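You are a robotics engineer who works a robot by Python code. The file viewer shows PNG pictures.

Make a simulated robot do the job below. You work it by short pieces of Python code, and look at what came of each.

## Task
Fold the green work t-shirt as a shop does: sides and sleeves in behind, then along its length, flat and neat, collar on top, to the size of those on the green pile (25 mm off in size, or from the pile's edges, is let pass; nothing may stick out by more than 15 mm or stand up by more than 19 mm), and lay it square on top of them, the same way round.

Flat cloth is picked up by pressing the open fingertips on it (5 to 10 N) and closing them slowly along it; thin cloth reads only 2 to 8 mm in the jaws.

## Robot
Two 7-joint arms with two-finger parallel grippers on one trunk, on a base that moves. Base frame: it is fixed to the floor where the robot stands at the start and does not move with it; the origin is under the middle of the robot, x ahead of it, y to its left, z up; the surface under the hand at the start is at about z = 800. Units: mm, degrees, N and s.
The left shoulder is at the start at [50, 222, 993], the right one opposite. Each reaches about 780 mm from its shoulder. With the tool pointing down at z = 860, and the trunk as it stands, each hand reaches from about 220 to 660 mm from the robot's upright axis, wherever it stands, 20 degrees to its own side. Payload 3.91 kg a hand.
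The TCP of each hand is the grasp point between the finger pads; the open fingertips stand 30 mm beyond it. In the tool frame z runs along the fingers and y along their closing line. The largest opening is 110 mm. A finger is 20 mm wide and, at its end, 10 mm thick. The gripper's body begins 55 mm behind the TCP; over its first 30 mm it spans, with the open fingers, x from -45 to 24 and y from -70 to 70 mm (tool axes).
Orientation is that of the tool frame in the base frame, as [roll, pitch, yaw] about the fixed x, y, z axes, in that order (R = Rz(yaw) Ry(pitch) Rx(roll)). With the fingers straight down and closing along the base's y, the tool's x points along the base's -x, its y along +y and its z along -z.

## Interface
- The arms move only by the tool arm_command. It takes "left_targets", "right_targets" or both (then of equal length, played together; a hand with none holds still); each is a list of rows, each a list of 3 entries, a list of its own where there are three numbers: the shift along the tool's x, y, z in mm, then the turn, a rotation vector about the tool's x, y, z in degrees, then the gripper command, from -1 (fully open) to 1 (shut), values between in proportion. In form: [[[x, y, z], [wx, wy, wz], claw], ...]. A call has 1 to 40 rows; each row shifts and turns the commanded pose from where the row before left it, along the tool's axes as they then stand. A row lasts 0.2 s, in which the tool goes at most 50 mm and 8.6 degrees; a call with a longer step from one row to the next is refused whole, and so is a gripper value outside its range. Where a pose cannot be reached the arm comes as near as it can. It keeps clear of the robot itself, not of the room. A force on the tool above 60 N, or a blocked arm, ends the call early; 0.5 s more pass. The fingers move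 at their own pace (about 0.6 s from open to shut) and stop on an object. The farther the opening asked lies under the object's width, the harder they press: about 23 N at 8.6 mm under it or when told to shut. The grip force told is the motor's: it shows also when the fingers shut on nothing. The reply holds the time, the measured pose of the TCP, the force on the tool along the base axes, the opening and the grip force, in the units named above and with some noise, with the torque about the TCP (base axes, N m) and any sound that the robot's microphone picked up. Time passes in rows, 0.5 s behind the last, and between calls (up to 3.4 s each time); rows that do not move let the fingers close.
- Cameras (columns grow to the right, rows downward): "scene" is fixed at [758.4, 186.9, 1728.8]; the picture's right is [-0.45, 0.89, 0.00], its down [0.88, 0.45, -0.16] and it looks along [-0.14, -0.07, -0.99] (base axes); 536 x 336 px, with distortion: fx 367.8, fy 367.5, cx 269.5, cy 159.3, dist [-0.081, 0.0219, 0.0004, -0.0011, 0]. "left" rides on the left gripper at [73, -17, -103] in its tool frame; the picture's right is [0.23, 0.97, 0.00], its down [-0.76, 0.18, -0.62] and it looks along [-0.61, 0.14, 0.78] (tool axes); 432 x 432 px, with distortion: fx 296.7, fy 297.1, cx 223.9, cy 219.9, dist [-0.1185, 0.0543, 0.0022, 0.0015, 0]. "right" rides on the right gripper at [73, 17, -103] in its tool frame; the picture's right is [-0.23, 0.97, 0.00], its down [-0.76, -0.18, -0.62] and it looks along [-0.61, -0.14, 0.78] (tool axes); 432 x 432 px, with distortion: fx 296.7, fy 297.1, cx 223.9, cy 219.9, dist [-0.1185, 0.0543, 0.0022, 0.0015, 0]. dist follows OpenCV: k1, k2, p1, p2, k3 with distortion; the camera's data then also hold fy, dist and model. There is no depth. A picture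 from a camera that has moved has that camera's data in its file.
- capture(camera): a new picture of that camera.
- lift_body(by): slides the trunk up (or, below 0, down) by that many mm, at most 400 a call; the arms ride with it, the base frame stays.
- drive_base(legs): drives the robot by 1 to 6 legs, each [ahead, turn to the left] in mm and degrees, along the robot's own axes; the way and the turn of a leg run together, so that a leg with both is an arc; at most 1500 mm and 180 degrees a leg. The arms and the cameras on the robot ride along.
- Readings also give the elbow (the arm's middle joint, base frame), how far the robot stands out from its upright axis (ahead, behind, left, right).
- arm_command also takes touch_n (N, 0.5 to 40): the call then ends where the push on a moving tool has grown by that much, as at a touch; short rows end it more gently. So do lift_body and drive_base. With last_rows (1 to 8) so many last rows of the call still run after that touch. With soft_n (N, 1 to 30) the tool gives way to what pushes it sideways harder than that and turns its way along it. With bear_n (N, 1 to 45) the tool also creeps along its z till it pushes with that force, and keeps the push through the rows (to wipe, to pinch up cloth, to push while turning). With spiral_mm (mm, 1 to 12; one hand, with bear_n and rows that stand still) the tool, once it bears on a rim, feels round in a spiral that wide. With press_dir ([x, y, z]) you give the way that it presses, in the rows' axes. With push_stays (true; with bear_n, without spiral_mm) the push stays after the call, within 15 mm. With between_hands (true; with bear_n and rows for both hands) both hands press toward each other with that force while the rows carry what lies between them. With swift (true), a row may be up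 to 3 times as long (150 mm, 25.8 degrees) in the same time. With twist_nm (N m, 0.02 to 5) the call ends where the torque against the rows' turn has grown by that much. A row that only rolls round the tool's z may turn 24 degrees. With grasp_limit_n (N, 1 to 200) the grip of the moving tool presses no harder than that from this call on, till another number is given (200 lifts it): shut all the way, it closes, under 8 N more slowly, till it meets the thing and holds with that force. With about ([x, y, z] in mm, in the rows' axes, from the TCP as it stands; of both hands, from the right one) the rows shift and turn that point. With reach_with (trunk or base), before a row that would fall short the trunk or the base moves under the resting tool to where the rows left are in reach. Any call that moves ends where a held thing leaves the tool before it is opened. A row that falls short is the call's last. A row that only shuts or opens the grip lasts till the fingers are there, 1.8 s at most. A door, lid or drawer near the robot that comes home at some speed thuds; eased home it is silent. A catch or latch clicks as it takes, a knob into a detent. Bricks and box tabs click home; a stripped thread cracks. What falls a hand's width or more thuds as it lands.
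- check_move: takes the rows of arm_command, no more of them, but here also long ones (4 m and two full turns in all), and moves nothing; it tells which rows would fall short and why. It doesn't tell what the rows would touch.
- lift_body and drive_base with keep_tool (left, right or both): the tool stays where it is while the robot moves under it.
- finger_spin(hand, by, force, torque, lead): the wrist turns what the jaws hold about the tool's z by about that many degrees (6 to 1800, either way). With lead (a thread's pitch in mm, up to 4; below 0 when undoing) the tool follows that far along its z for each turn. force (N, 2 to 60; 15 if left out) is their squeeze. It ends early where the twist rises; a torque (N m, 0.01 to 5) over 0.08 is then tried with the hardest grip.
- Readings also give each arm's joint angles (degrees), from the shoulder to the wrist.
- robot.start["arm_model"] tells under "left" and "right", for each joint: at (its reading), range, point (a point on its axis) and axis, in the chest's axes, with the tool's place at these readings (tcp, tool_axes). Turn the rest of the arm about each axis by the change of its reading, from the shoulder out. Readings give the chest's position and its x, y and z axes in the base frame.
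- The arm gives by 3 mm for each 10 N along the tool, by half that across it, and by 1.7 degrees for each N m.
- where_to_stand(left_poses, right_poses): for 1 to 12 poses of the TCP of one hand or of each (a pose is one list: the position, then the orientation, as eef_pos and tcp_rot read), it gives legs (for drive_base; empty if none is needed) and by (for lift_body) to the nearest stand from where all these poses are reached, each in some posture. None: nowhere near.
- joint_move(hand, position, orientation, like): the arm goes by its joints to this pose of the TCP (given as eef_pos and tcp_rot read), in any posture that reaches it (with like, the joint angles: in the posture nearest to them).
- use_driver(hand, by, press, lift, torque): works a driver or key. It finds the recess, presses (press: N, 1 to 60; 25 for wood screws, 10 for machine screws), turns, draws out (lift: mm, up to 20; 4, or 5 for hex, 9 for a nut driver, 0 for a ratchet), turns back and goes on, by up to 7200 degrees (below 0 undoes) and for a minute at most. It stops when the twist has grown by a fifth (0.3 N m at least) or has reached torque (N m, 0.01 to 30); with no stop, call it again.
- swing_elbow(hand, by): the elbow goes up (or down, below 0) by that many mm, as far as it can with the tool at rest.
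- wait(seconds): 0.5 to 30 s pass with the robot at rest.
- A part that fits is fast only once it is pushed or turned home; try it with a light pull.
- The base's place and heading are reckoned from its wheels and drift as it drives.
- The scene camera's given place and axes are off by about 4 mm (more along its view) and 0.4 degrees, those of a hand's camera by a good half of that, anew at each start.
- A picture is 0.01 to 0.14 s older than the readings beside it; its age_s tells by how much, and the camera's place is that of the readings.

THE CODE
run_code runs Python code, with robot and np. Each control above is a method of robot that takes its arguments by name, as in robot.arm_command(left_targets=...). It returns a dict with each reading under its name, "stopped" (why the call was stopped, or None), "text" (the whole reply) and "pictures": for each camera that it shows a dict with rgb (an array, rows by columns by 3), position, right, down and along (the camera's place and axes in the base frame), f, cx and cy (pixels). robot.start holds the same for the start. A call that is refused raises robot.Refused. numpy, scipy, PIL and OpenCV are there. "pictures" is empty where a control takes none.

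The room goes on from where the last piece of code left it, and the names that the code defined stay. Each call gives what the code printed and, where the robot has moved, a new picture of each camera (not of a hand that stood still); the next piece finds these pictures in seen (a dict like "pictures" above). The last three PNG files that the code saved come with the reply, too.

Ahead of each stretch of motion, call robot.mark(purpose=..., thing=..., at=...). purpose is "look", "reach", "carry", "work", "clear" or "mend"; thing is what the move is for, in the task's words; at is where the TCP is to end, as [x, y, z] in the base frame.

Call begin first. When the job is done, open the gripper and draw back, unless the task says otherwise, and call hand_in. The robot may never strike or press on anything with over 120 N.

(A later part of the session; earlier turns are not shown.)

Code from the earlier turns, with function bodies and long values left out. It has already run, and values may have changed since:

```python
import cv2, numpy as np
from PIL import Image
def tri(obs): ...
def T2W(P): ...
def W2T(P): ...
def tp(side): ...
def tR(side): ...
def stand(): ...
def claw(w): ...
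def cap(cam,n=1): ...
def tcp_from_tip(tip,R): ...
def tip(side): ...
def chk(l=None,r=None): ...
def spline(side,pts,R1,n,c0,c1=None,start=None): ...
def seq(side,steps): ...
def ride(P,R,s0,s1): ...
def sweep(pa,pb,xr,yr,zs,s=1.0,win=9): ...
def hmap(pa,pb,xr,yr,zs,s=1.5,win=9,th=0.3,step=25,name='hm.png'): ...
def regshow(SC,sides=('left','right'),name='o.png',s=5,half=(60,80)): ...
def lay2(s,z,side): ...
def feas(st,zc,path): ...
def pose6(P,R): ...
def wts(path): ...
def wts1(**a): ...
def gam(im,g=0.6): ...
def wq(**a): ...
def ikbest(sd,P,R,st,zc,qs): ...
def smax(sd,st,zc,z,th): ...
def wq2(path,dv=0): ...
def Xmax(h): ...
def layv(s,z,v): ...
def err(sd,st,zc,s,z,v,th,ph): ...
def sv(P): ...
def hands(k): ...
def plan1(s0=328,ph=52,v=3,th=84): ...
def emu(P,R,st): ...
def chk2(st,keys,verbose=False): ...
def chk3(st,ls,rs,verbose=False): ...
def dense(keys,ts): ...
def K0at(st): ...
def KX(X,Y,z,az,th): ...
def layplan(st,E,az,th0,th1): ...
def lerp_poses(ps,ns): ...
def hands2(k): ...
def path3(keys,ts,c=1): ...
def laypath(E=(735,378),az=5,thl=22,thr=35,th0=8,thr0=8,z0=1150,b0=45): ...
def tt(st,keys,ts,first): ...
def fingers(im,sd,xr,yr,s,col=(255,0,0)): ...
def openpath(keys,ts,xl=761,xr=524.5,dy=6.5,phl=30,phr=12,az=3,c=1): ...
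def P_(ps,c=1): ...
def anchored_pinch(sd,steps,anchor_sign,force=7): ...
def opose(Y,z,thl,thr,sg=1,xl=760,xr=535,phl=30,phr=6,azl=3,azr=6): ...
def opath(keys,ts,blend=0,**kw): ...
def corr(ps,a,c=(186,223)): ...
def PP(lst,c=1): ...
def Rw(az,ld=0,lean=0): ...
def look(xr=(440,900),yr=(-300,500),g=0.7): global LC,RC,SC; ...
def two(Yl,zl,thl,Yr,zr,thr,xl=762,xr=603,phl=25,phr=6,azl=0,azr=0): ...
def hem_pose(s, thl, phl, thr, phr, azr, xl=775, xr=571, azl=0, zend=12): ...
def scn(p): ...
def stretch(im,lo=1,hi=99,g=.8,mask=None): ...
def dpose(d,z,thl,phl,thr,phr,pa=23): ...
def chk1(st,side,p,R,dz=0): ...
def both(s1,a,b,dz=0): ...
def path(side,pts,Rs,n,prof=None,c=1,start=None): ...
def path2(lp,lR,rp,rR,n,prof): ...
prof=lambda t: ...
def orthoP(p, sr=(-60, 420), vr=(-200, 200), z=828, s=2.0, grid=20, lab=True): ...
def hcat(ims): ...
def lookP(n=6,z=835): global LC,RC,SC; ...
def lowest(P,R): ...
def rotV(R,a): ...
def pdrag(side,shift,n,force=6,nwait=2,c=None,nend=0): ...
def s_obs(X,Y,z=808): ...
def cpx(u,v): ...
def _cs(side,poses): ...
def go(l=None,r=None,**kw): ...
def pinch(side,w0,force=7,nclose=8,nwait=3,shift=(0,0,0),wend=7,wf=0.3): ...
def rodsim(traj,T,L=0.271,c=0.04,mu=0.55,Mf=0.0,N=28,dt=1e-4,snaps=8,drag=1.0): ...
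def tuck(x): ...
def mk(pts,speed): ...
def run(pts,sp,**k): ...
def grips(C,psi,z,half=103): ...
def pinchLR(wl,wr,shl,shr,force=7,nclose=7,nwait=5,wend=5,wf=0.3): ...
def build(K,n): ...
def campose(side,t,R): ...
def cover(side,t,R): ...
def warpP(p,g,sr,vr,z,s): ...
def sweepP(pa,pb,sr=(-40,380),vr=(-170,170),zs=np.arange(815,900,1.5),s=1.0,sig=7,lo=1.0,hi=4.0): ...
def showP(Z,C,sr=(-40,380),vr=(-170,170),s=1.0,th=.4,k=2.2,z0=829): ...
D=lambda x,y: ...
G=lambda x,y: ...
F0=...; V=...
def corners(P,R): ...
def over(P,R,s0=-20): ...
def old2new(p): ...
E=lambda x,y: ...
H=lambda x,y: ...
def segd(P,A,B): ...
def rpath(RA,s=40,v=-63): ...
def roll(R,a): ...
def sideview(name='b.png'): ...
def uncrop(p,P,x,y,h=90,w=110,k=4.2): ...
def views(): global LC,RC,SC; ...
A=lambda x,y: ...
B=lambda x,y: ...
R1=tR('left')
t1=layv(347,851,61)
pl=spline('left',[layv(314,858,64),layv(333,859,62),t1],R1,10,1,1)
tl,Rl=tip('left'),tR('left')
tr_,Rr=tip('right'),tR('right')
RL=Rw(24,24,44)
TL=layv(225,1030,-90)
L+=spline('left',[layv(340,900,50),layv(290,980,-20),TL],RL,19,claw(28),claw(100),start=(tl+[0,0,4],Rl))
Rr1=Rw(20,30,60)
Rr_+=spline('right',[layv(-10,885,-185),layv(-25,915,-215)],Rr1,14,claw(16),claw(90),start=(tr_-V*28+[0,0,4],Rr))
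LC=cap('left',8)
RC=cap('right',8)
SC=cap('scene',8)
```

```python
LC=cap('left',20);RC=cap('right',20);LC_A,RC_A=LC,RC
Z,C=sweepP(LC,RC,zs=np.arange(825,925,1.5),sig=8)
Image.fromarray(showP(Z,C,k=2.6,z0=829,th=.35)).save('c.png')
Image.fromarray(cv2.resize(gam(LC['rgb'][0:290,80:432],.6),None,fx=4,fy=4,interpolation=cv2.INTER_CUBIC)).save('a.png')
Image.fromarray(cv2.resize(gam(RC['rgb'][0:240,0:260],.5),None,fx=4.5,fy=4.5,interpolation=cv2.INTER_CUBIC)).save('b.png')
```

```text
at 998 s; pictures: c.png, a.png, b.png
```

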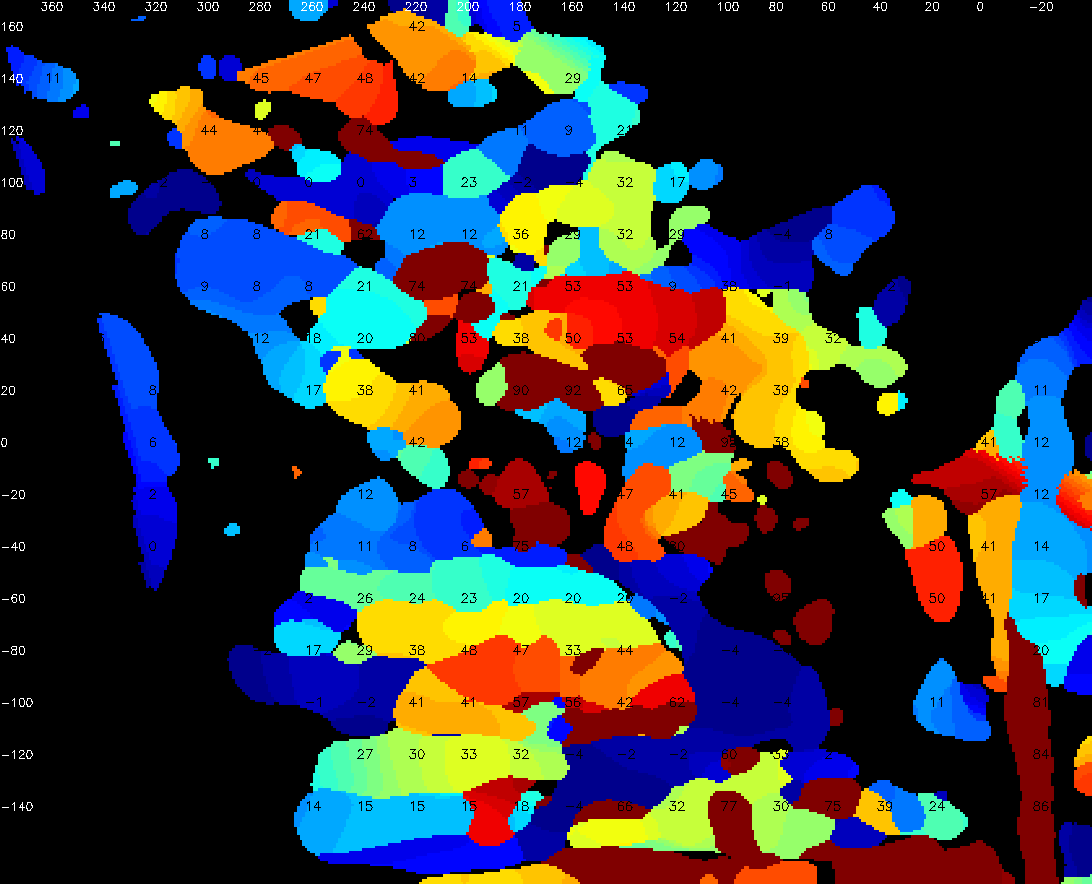

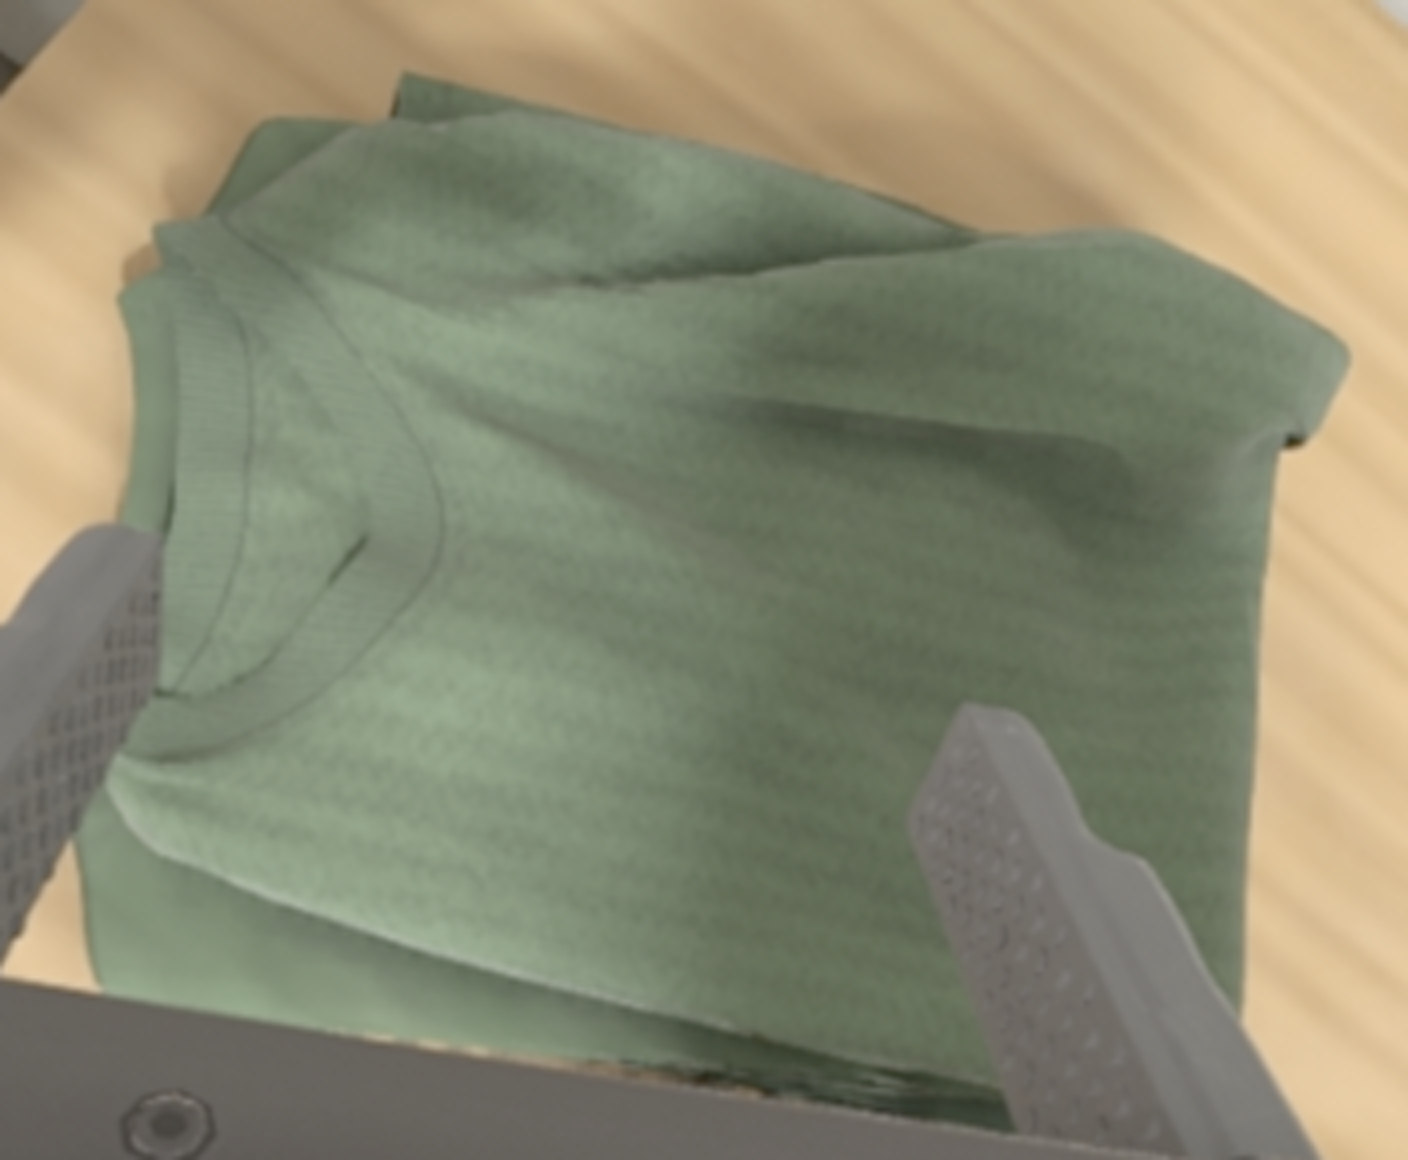

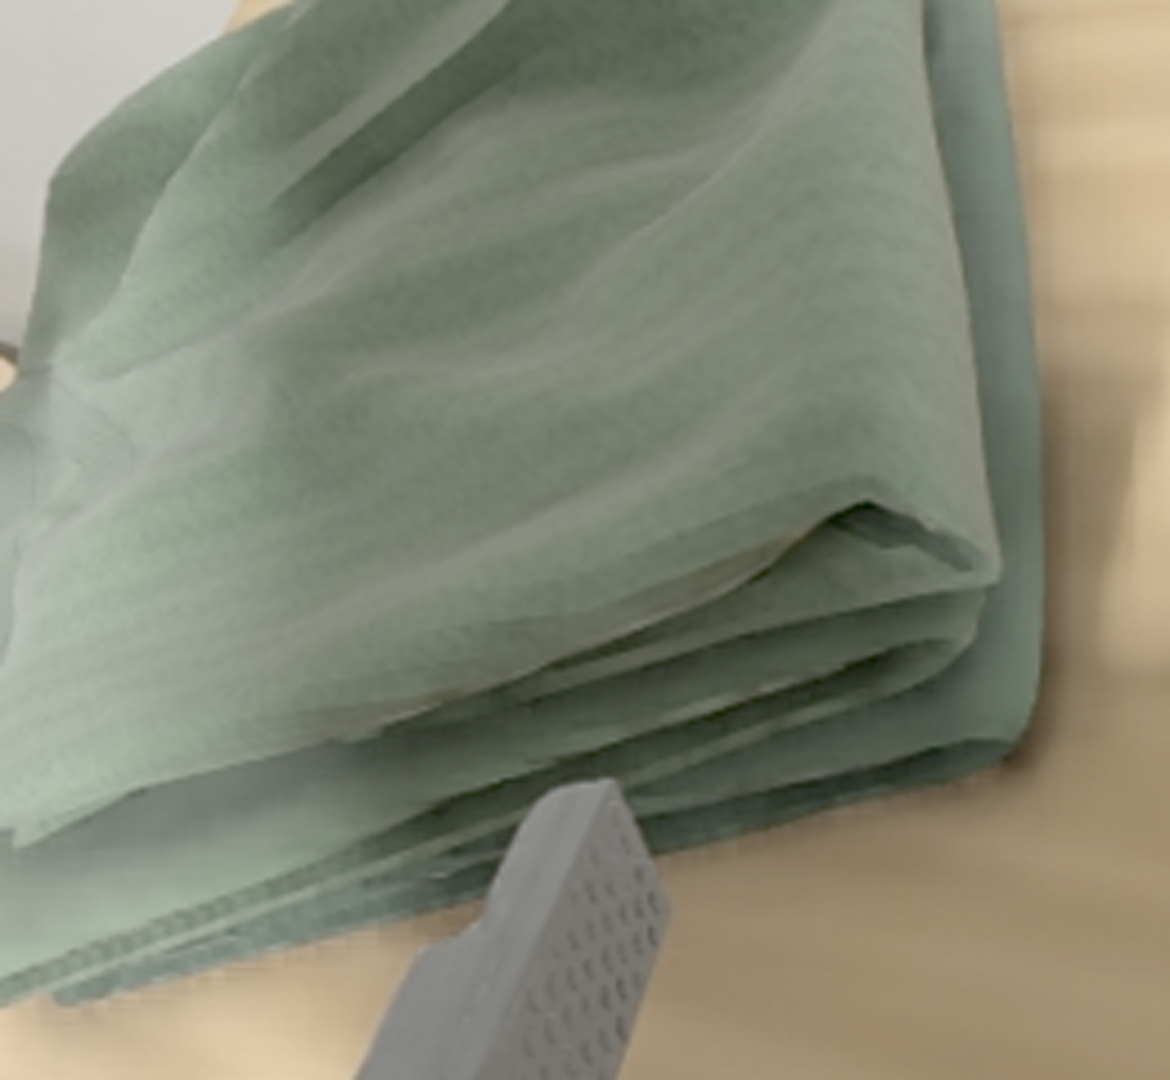

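```python
PTS={'fn':(0,-130),'ff':(0,135),'cn':(330,-120),'cf':(330,125),'mid':(150,0)}
for t,R in [(layv(-88,895,-78),Rw(-18,54,78)),(layv(-100,853,18),Rw(84,75,71))]:
    print(chk1(stand(),'right',t,R),lowest(tcp_from_tip(t,R),R));cover('right',t,R)
    q=campose('right',t,R);print('  right',sv(F0+W2T(q['right'])).round(2),'along',sv(F0+W2T(q['along'])).round(2))
print(sv(tip('right')),sv(W2T(RC['position'])),sv(W2T(LC['position'])))
```

```text
(0, '') [-121. -175.  834.]
right cam [-218. -150.  930.] {'fn': (277, 287), 'ff': (229, 40), 'cn': (213, 306), 'cf': (199, 184), 'mid': (221, 206)}
  right [-0.18 -0.13 -0.98] along [ 0.92  0.33 -0.21]
(13.0, 'the arm is stretched') [-139.  -92.  828.]
right cam [-183.  -41.  967.] {'fn': (-81, 220), 'ff': (258, 40), 'cn': (-123, 23), 'cf': (89, -33), 'mid': (45, 44)}
  right [-0.63  0.77 -0.07] along [ 0.45  0.29 -0.84]
[ -25.68138706 -215.2078302   914.33681963] [ -63.50102203 -292.33357978 1040.4       ] [ 239.79626952 -130.24791434 1176.9       ]
at 998 s; pictures: scene
```

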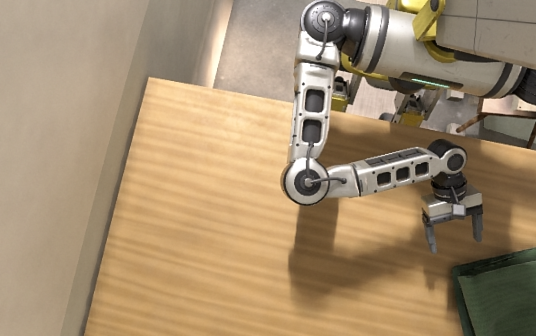

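```python
RL=Rw(24,24,36);TL=layv(40,945,85)
RR=Rw(-18,54,78);TR=layv(-95,895,-85)
robot.mark(purpose='reach',thing='far fold corner of the green t-shirt',at=T2W(tcp_from_tip(TL,RL)).tolist())
L=spline('left',[layv(130,1000,0),TL],RL,14,claw(100),claw(40))
R_=spline('right',[layv(-70,915,-165),TR],RR,14,claw(90),claw(100))
for P,R,c in R_[::3]: print(lowest(P,R),sv(P+30*R[:,2]).round())
if chk(L,R_): o=go(L,R_)
LC=cap('left',8);RC=cap('right',12)
Image.fromarray(gam(LC['rgb'],.6)).resize((1000,1000),Image.LANCZOS).save('a.png')
im=np.rot90(RC['rgb'][0:320,130:330],-1);Image.fromarray(gam(np.ascontiguousarray(im),.45)).resize((1600,1000),Image.LANCZOS).save('b.png')
```

```text
[-103. -304.  905.] [ -31. -210.  915.]
[-122. -282.  892.] [ -53. -187.  916.]
[-135. -252.  875.] [ -74. -157.  914.]
[-135. -218.  854.] [ -87. -122.  906.]
[-130. -189.  838.] [-94. -92. 897.]
L (np.float64(23.0), np.float64(0.68))
R (np.float64(13.4), np.float64(5.12))
every row is in reach
stopped: None t 1001.6
  left [990.5 550.3 969.6] F [ 1.8 -1.4 -0.5] w 39.8 gf 0.1 elb [ 629.  634. 1128.] q [ 105.   44. -105.   75.   71.  -68. -119.]
  right [886.1 344.9 901.7] F [-4.6  0.1  1.1] w 98.7 gf 0.0 elb [645. -62. 917.] q [  56.   14.  -72.   89. -156.   22.  106.]
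  stand [353.4 220.4  -0.9] chest [277.3, 310.1, 1074.3]
at 1002 s; pictures: scene, right, left, a.png, b.png
```

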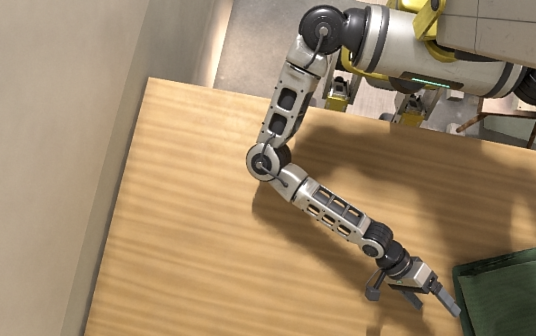

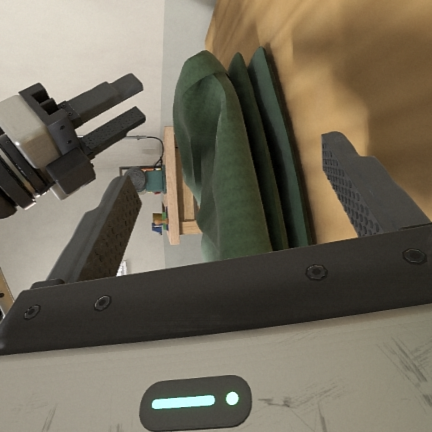

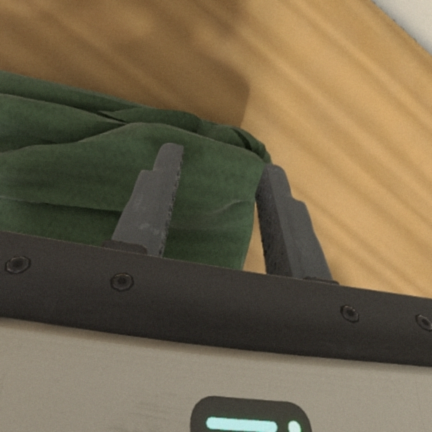

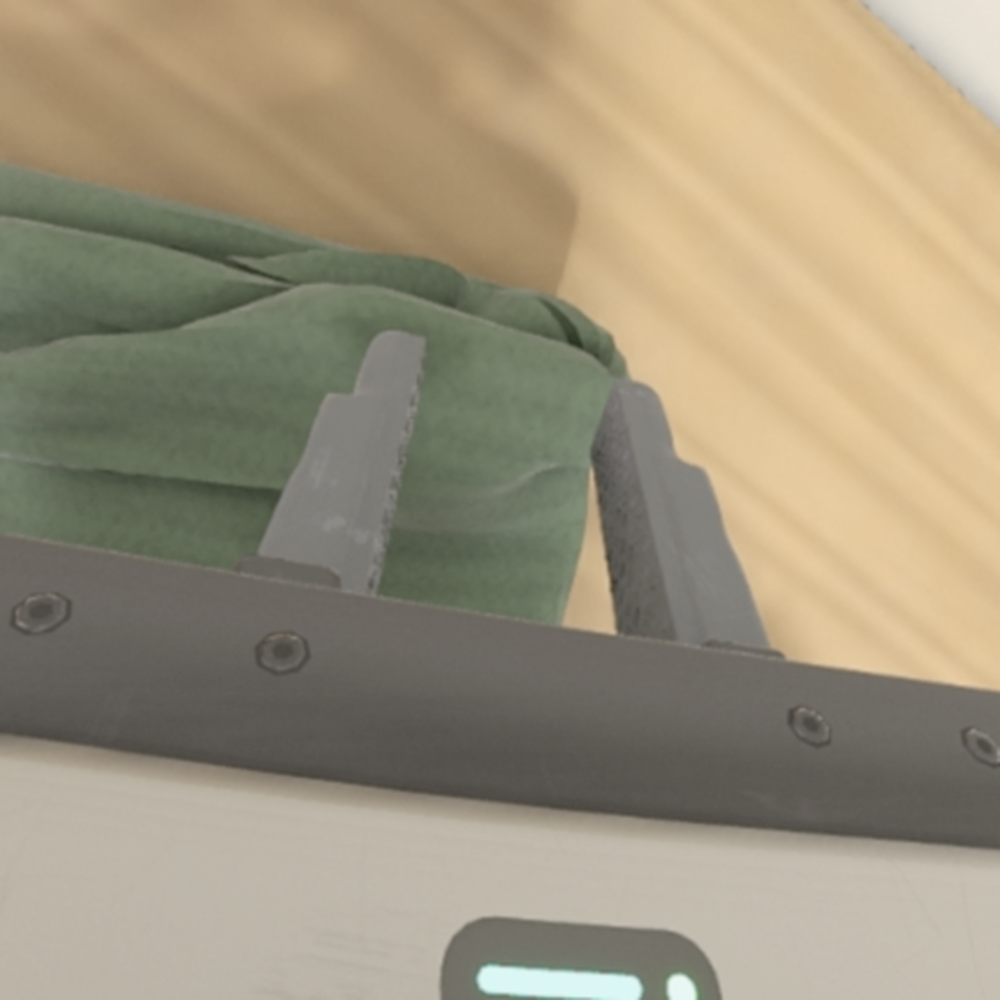

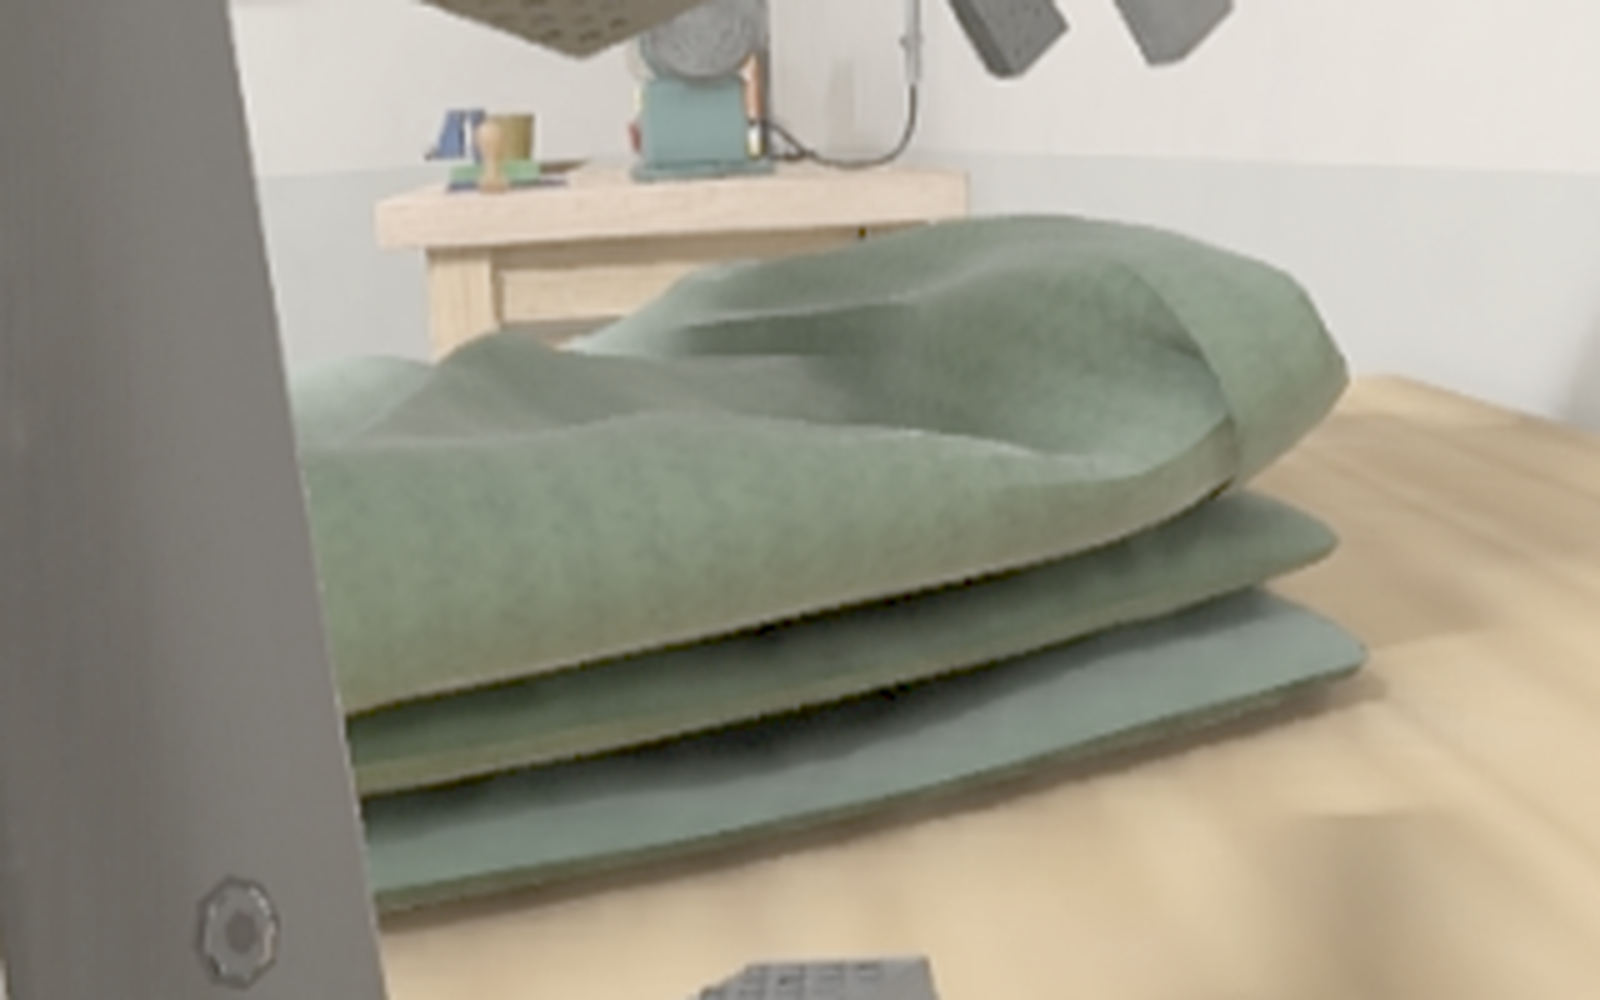

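```python
LC=cap('left',20);LC_B=LC;RC_B=RC
def rc(x,y): return 130+y/5.,319-x/5.
for nm,obs in [('ridge',[(LC_A,363.8,58),(LC,138,123),(RC,*rc(1050,215))]),('apex',[(LC_A,417.5,88.8),(RC,*rc(1300,280))]),('apex2',[(LC_A,417.5,88.8),(RC,*rc(1350,370))]),('notch',[(LC_A,403,110),(RC,*rc(1225,490))])]:
    P,e=tri(obs);print(nm,sv(W2T(P)).round(),np.round(e,1))
Z,C=sweepP(LC_A,LC,sr=(-40,240),vr=(-20,180),zs=np.arange(825,935,1.5),sig=6)
Image.fromarray(showP(Z,C,sr=(-40,240),vr=(-20,180),k=4,z0=850,th=.35)).save('c.png')
Image.fromarray(gam(orthoP(LC,sr=(-60,240),vr=(20,200),z=870,s=4),.6)).save('a.png')
```

```text
ridge [ 87. 108. 907.] [4.4 5.9 3.3]
apex [  0. 103. 894.] [0.3 0.3]
apex2 [ -9. 112. 878.] [3.5 3.5]
notch [ -4.  87. 857.] [7.6 7.6]
at 1002 s; pictures: c.png, a.png
```

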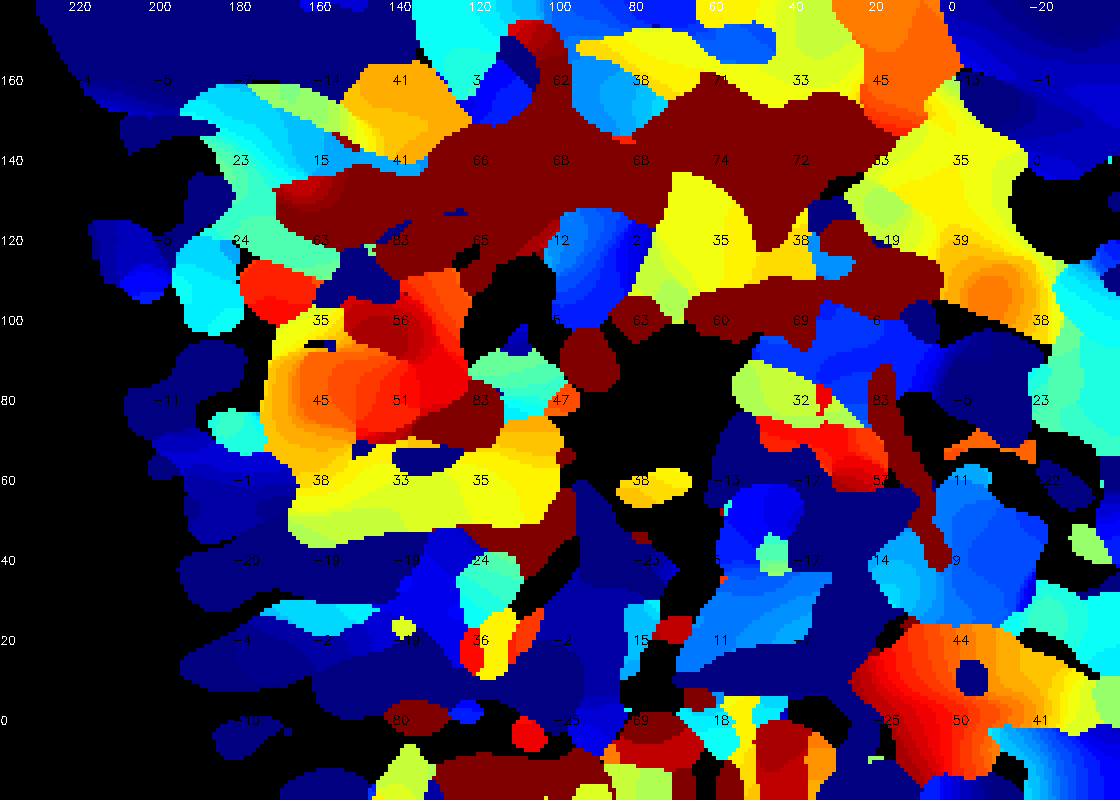

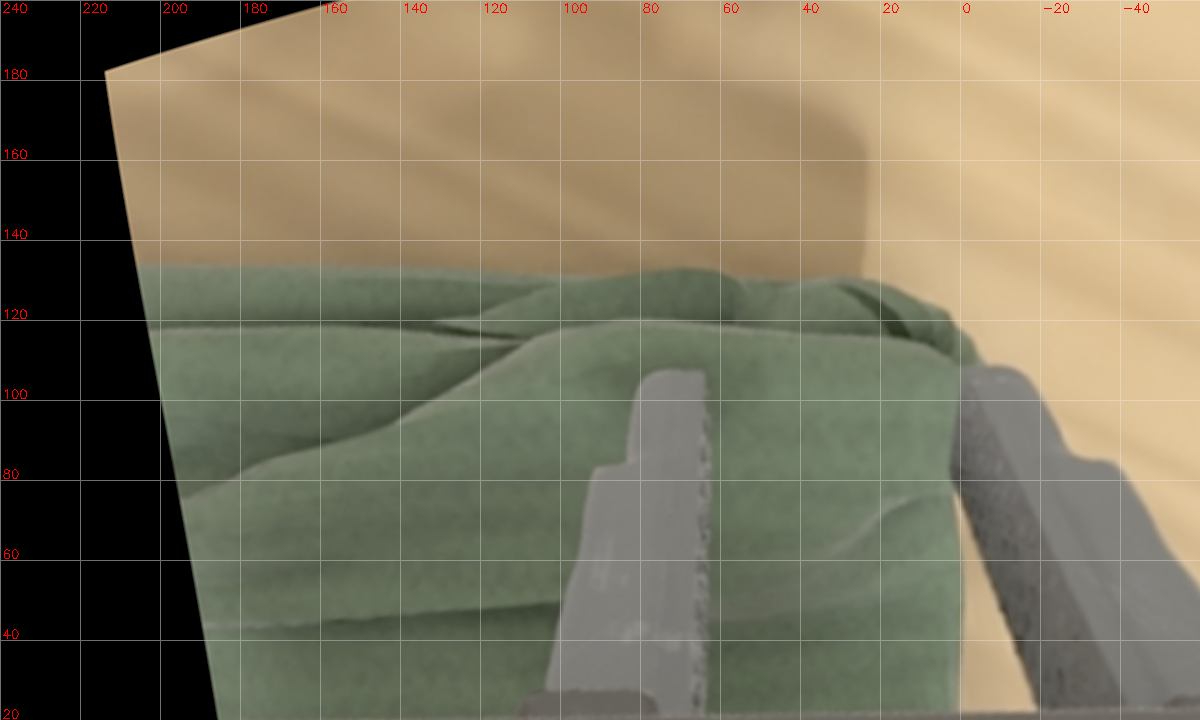

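```python
def side(fn='b.png',n=10):
    global RC
    RC=cap('right',n)
    im=np.rot90(RC['rgb'][0:280,140:300],-1);Image.fromarray(gam(np.ascontiguousarray(im),.45)).resize((1400,800),Image.LANCZOS).save(fn)
def lft(fn='a.png',n=6):
    global LC
    LC=cap('left',n);Image.fromarray(gam(LC['rgb'][:300],.6)).resize((1296,900),Image.LANCZOS).save(fn)
RL=Rw(24,24,34);T1=layv(50,866,112)
robot.mark(purpose='work',thing='far fold corner of the green t-shirt',at=T2W(tcp_from_tip(T1,RL)).tolist())
L=spline('left',[layv(48,905,90),layv(49,882,101),T1],RL,10,claw(40),claw(44))
if chk(L): o=go(L)
side();lft()
```

```text
L (np.float64(10.3), np.float64(0.27))
every row is in reach
stopped: None t 1004.1
  left [1012.4  571.4  891.7] F [ 2.7 -1.9  0.2] w 42.5 gf 0.0 elb [ 645.  620. 1091.] q [  95.   41. -105.   64.   70.  -60. -124.]
  right [886.  344.8 902.1] F [-4.4  0.7  0.1] w 98.7 gf 0.1 elb [645. -62. 917.] q [  56.   14.  -72.   89. -156.   23.  106.]
  stand [353.4 220.4  -0.9] chest [277.3, 310.0, 1074.3]
at 1005 s; pictures: scene, left, b.png, a.png
```

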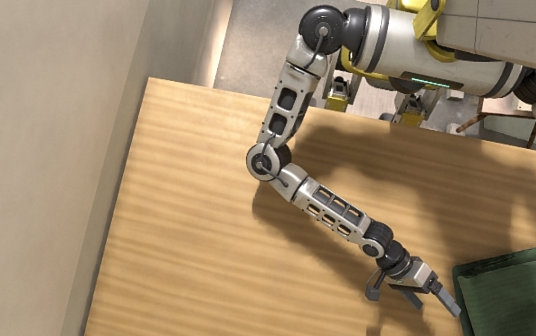

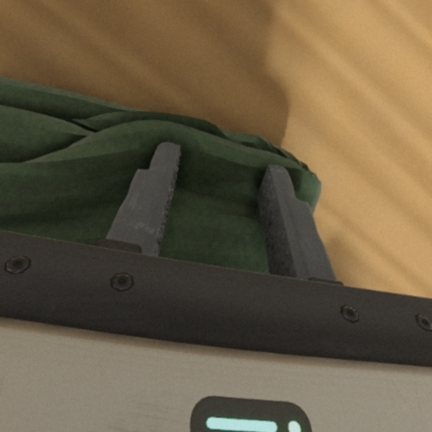

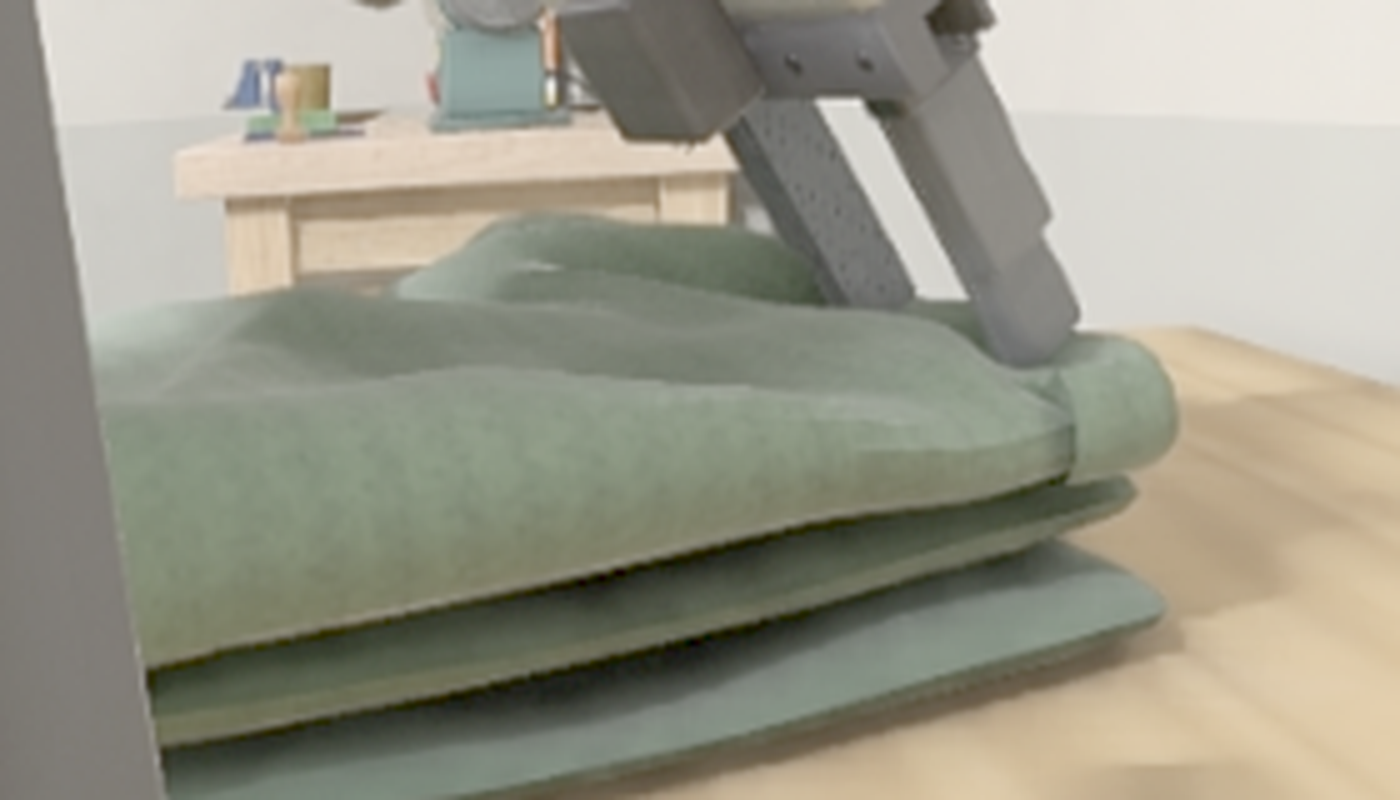

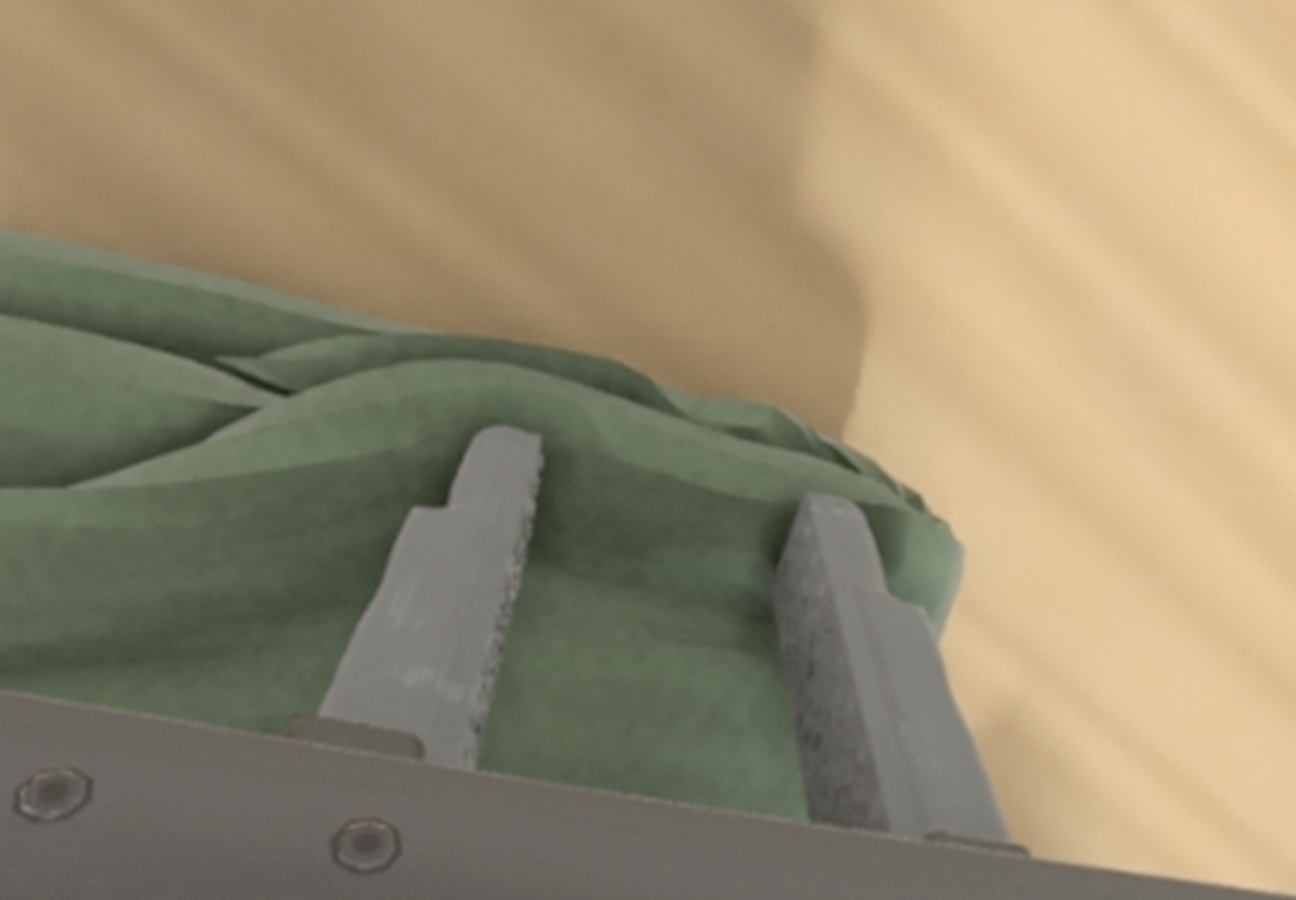

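```python
o=pdrag('left',V*5,3,force=9,nwait=6,c=claw(43),nend=4);print(sv(tip('left')))
side();lft()
```

```text
stopped: None t 1007.6
  left [1016.7  573.   880.3] F [-0.6 -3.3  9.7] w 42.5 gf 0.1 elb [ 648.  616. 1083.] q [  93.   40. -105.   62.   70.  -58. -124.]
  right [885.4 344.5 902.7] F [-4.5  0.7  0.1] w 98.7 gf 0.0 elb [645. -62. 917.] q [  56.   14.  -72.   89. -156.   23.  106.]
  stand [353.4 220.4  -0.9] chest [276.6, 309.3, 1074.3]
[ 49.69567104 116.19397054 855.4289107 ]
at 1008 s; pictures: scene, left, b.png, a.png
```

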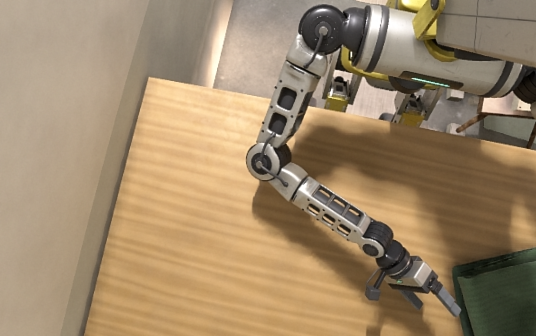

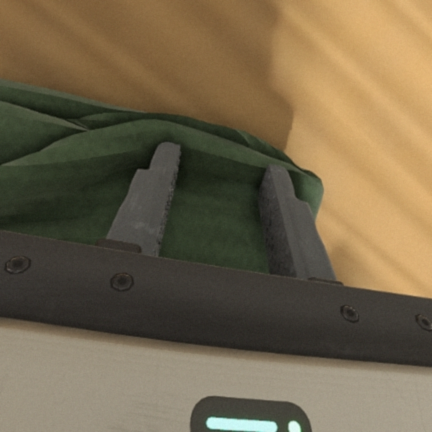

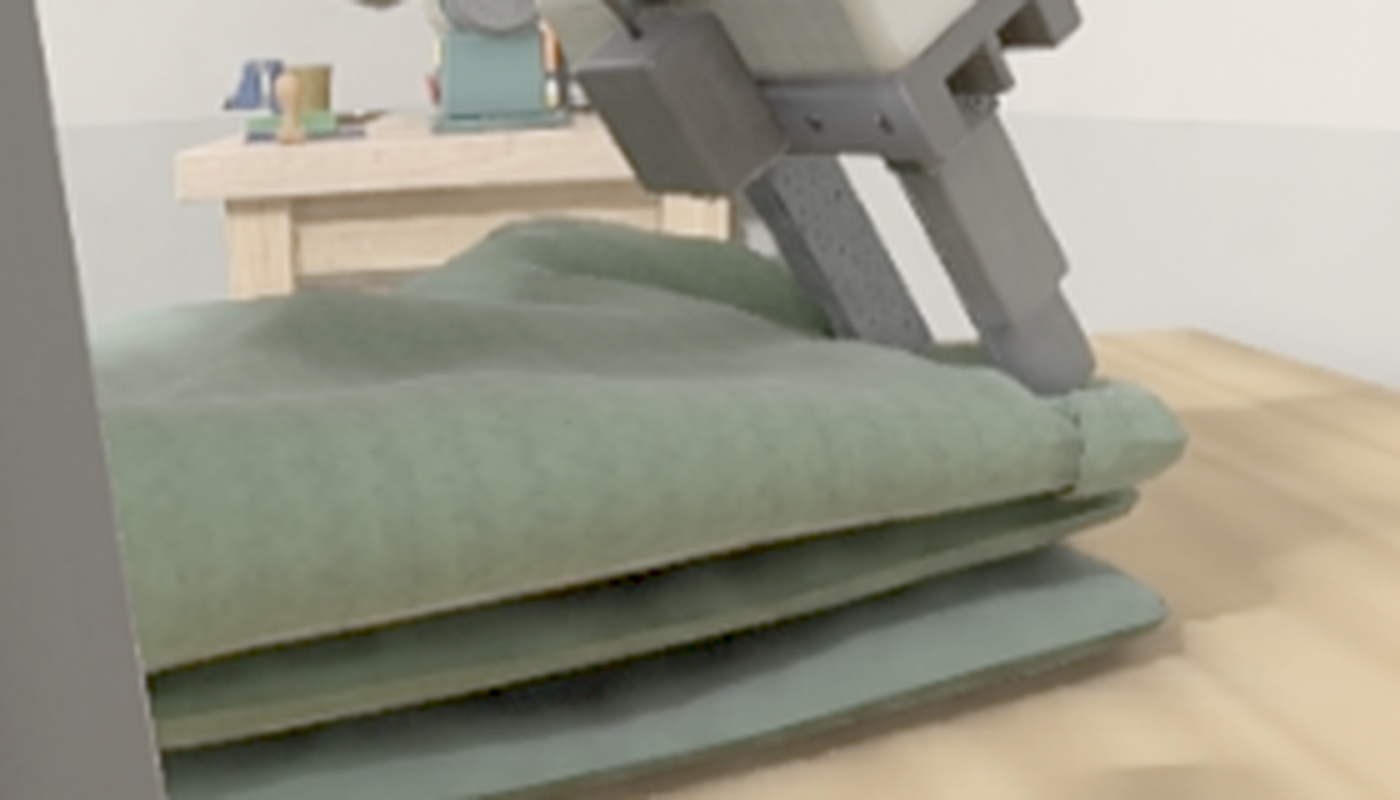

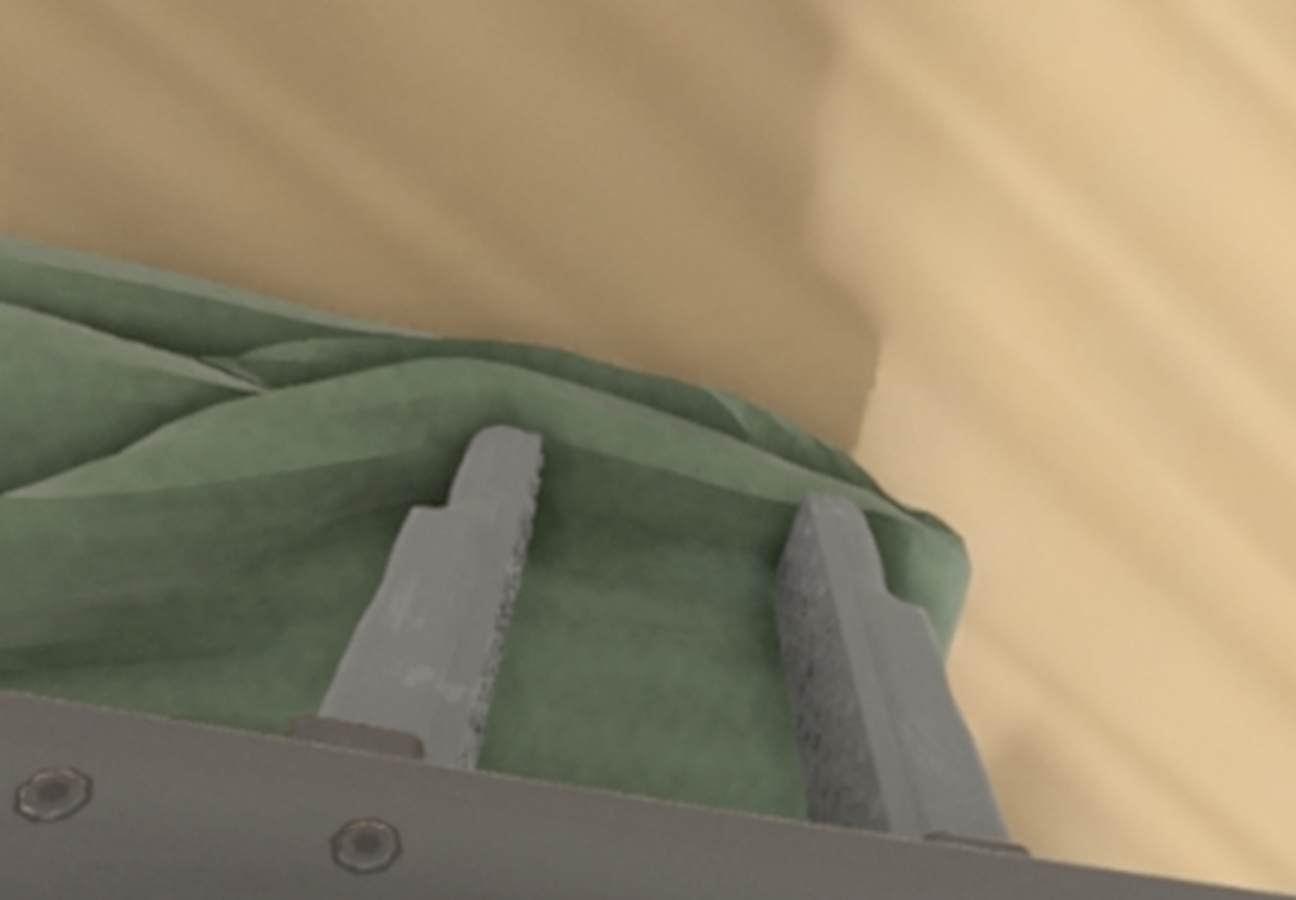

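```python
RL=tR('left');T1=layv(135,925,80)
robot.mark(purpose='work',thing='far edge of the green t-shirt',at=T2W(tcp_from_tip(T1,RL)).tolist())
L=spline('left',[layv(52,885,113),layv(85,918,100),T1],RL,8,claw(43),claw(44))
if chk(L): o=go(L)
robot.wait(seconds=0.5) if False else None
side();lft()
```

```text
L (np.float64(20.4), np.float64(0.0))
every row is in reach
stopped: None t 1010.0
  left [950.7 637.6 945.4] F [ 1.3 -1.2 -0.7] w 42.5 gf 0.2 elb [ 579.  684. 1105.] q [ 102.   59. -102.   80.   70.  -66. -128.]
  right [886.2 344.6 902. ] F [-3.8 -0.1 -0.8] w 98.7 gf 0.0 elb [645. -62. 917.] q [  56.   14.  -72.   89. -156.   23.  106.]
  stand [353.5 220.3  -0.9] chest [277.5, 310.0, 1074.3]
at 1010 s; pictures: scene, left, b.png, a.png
```

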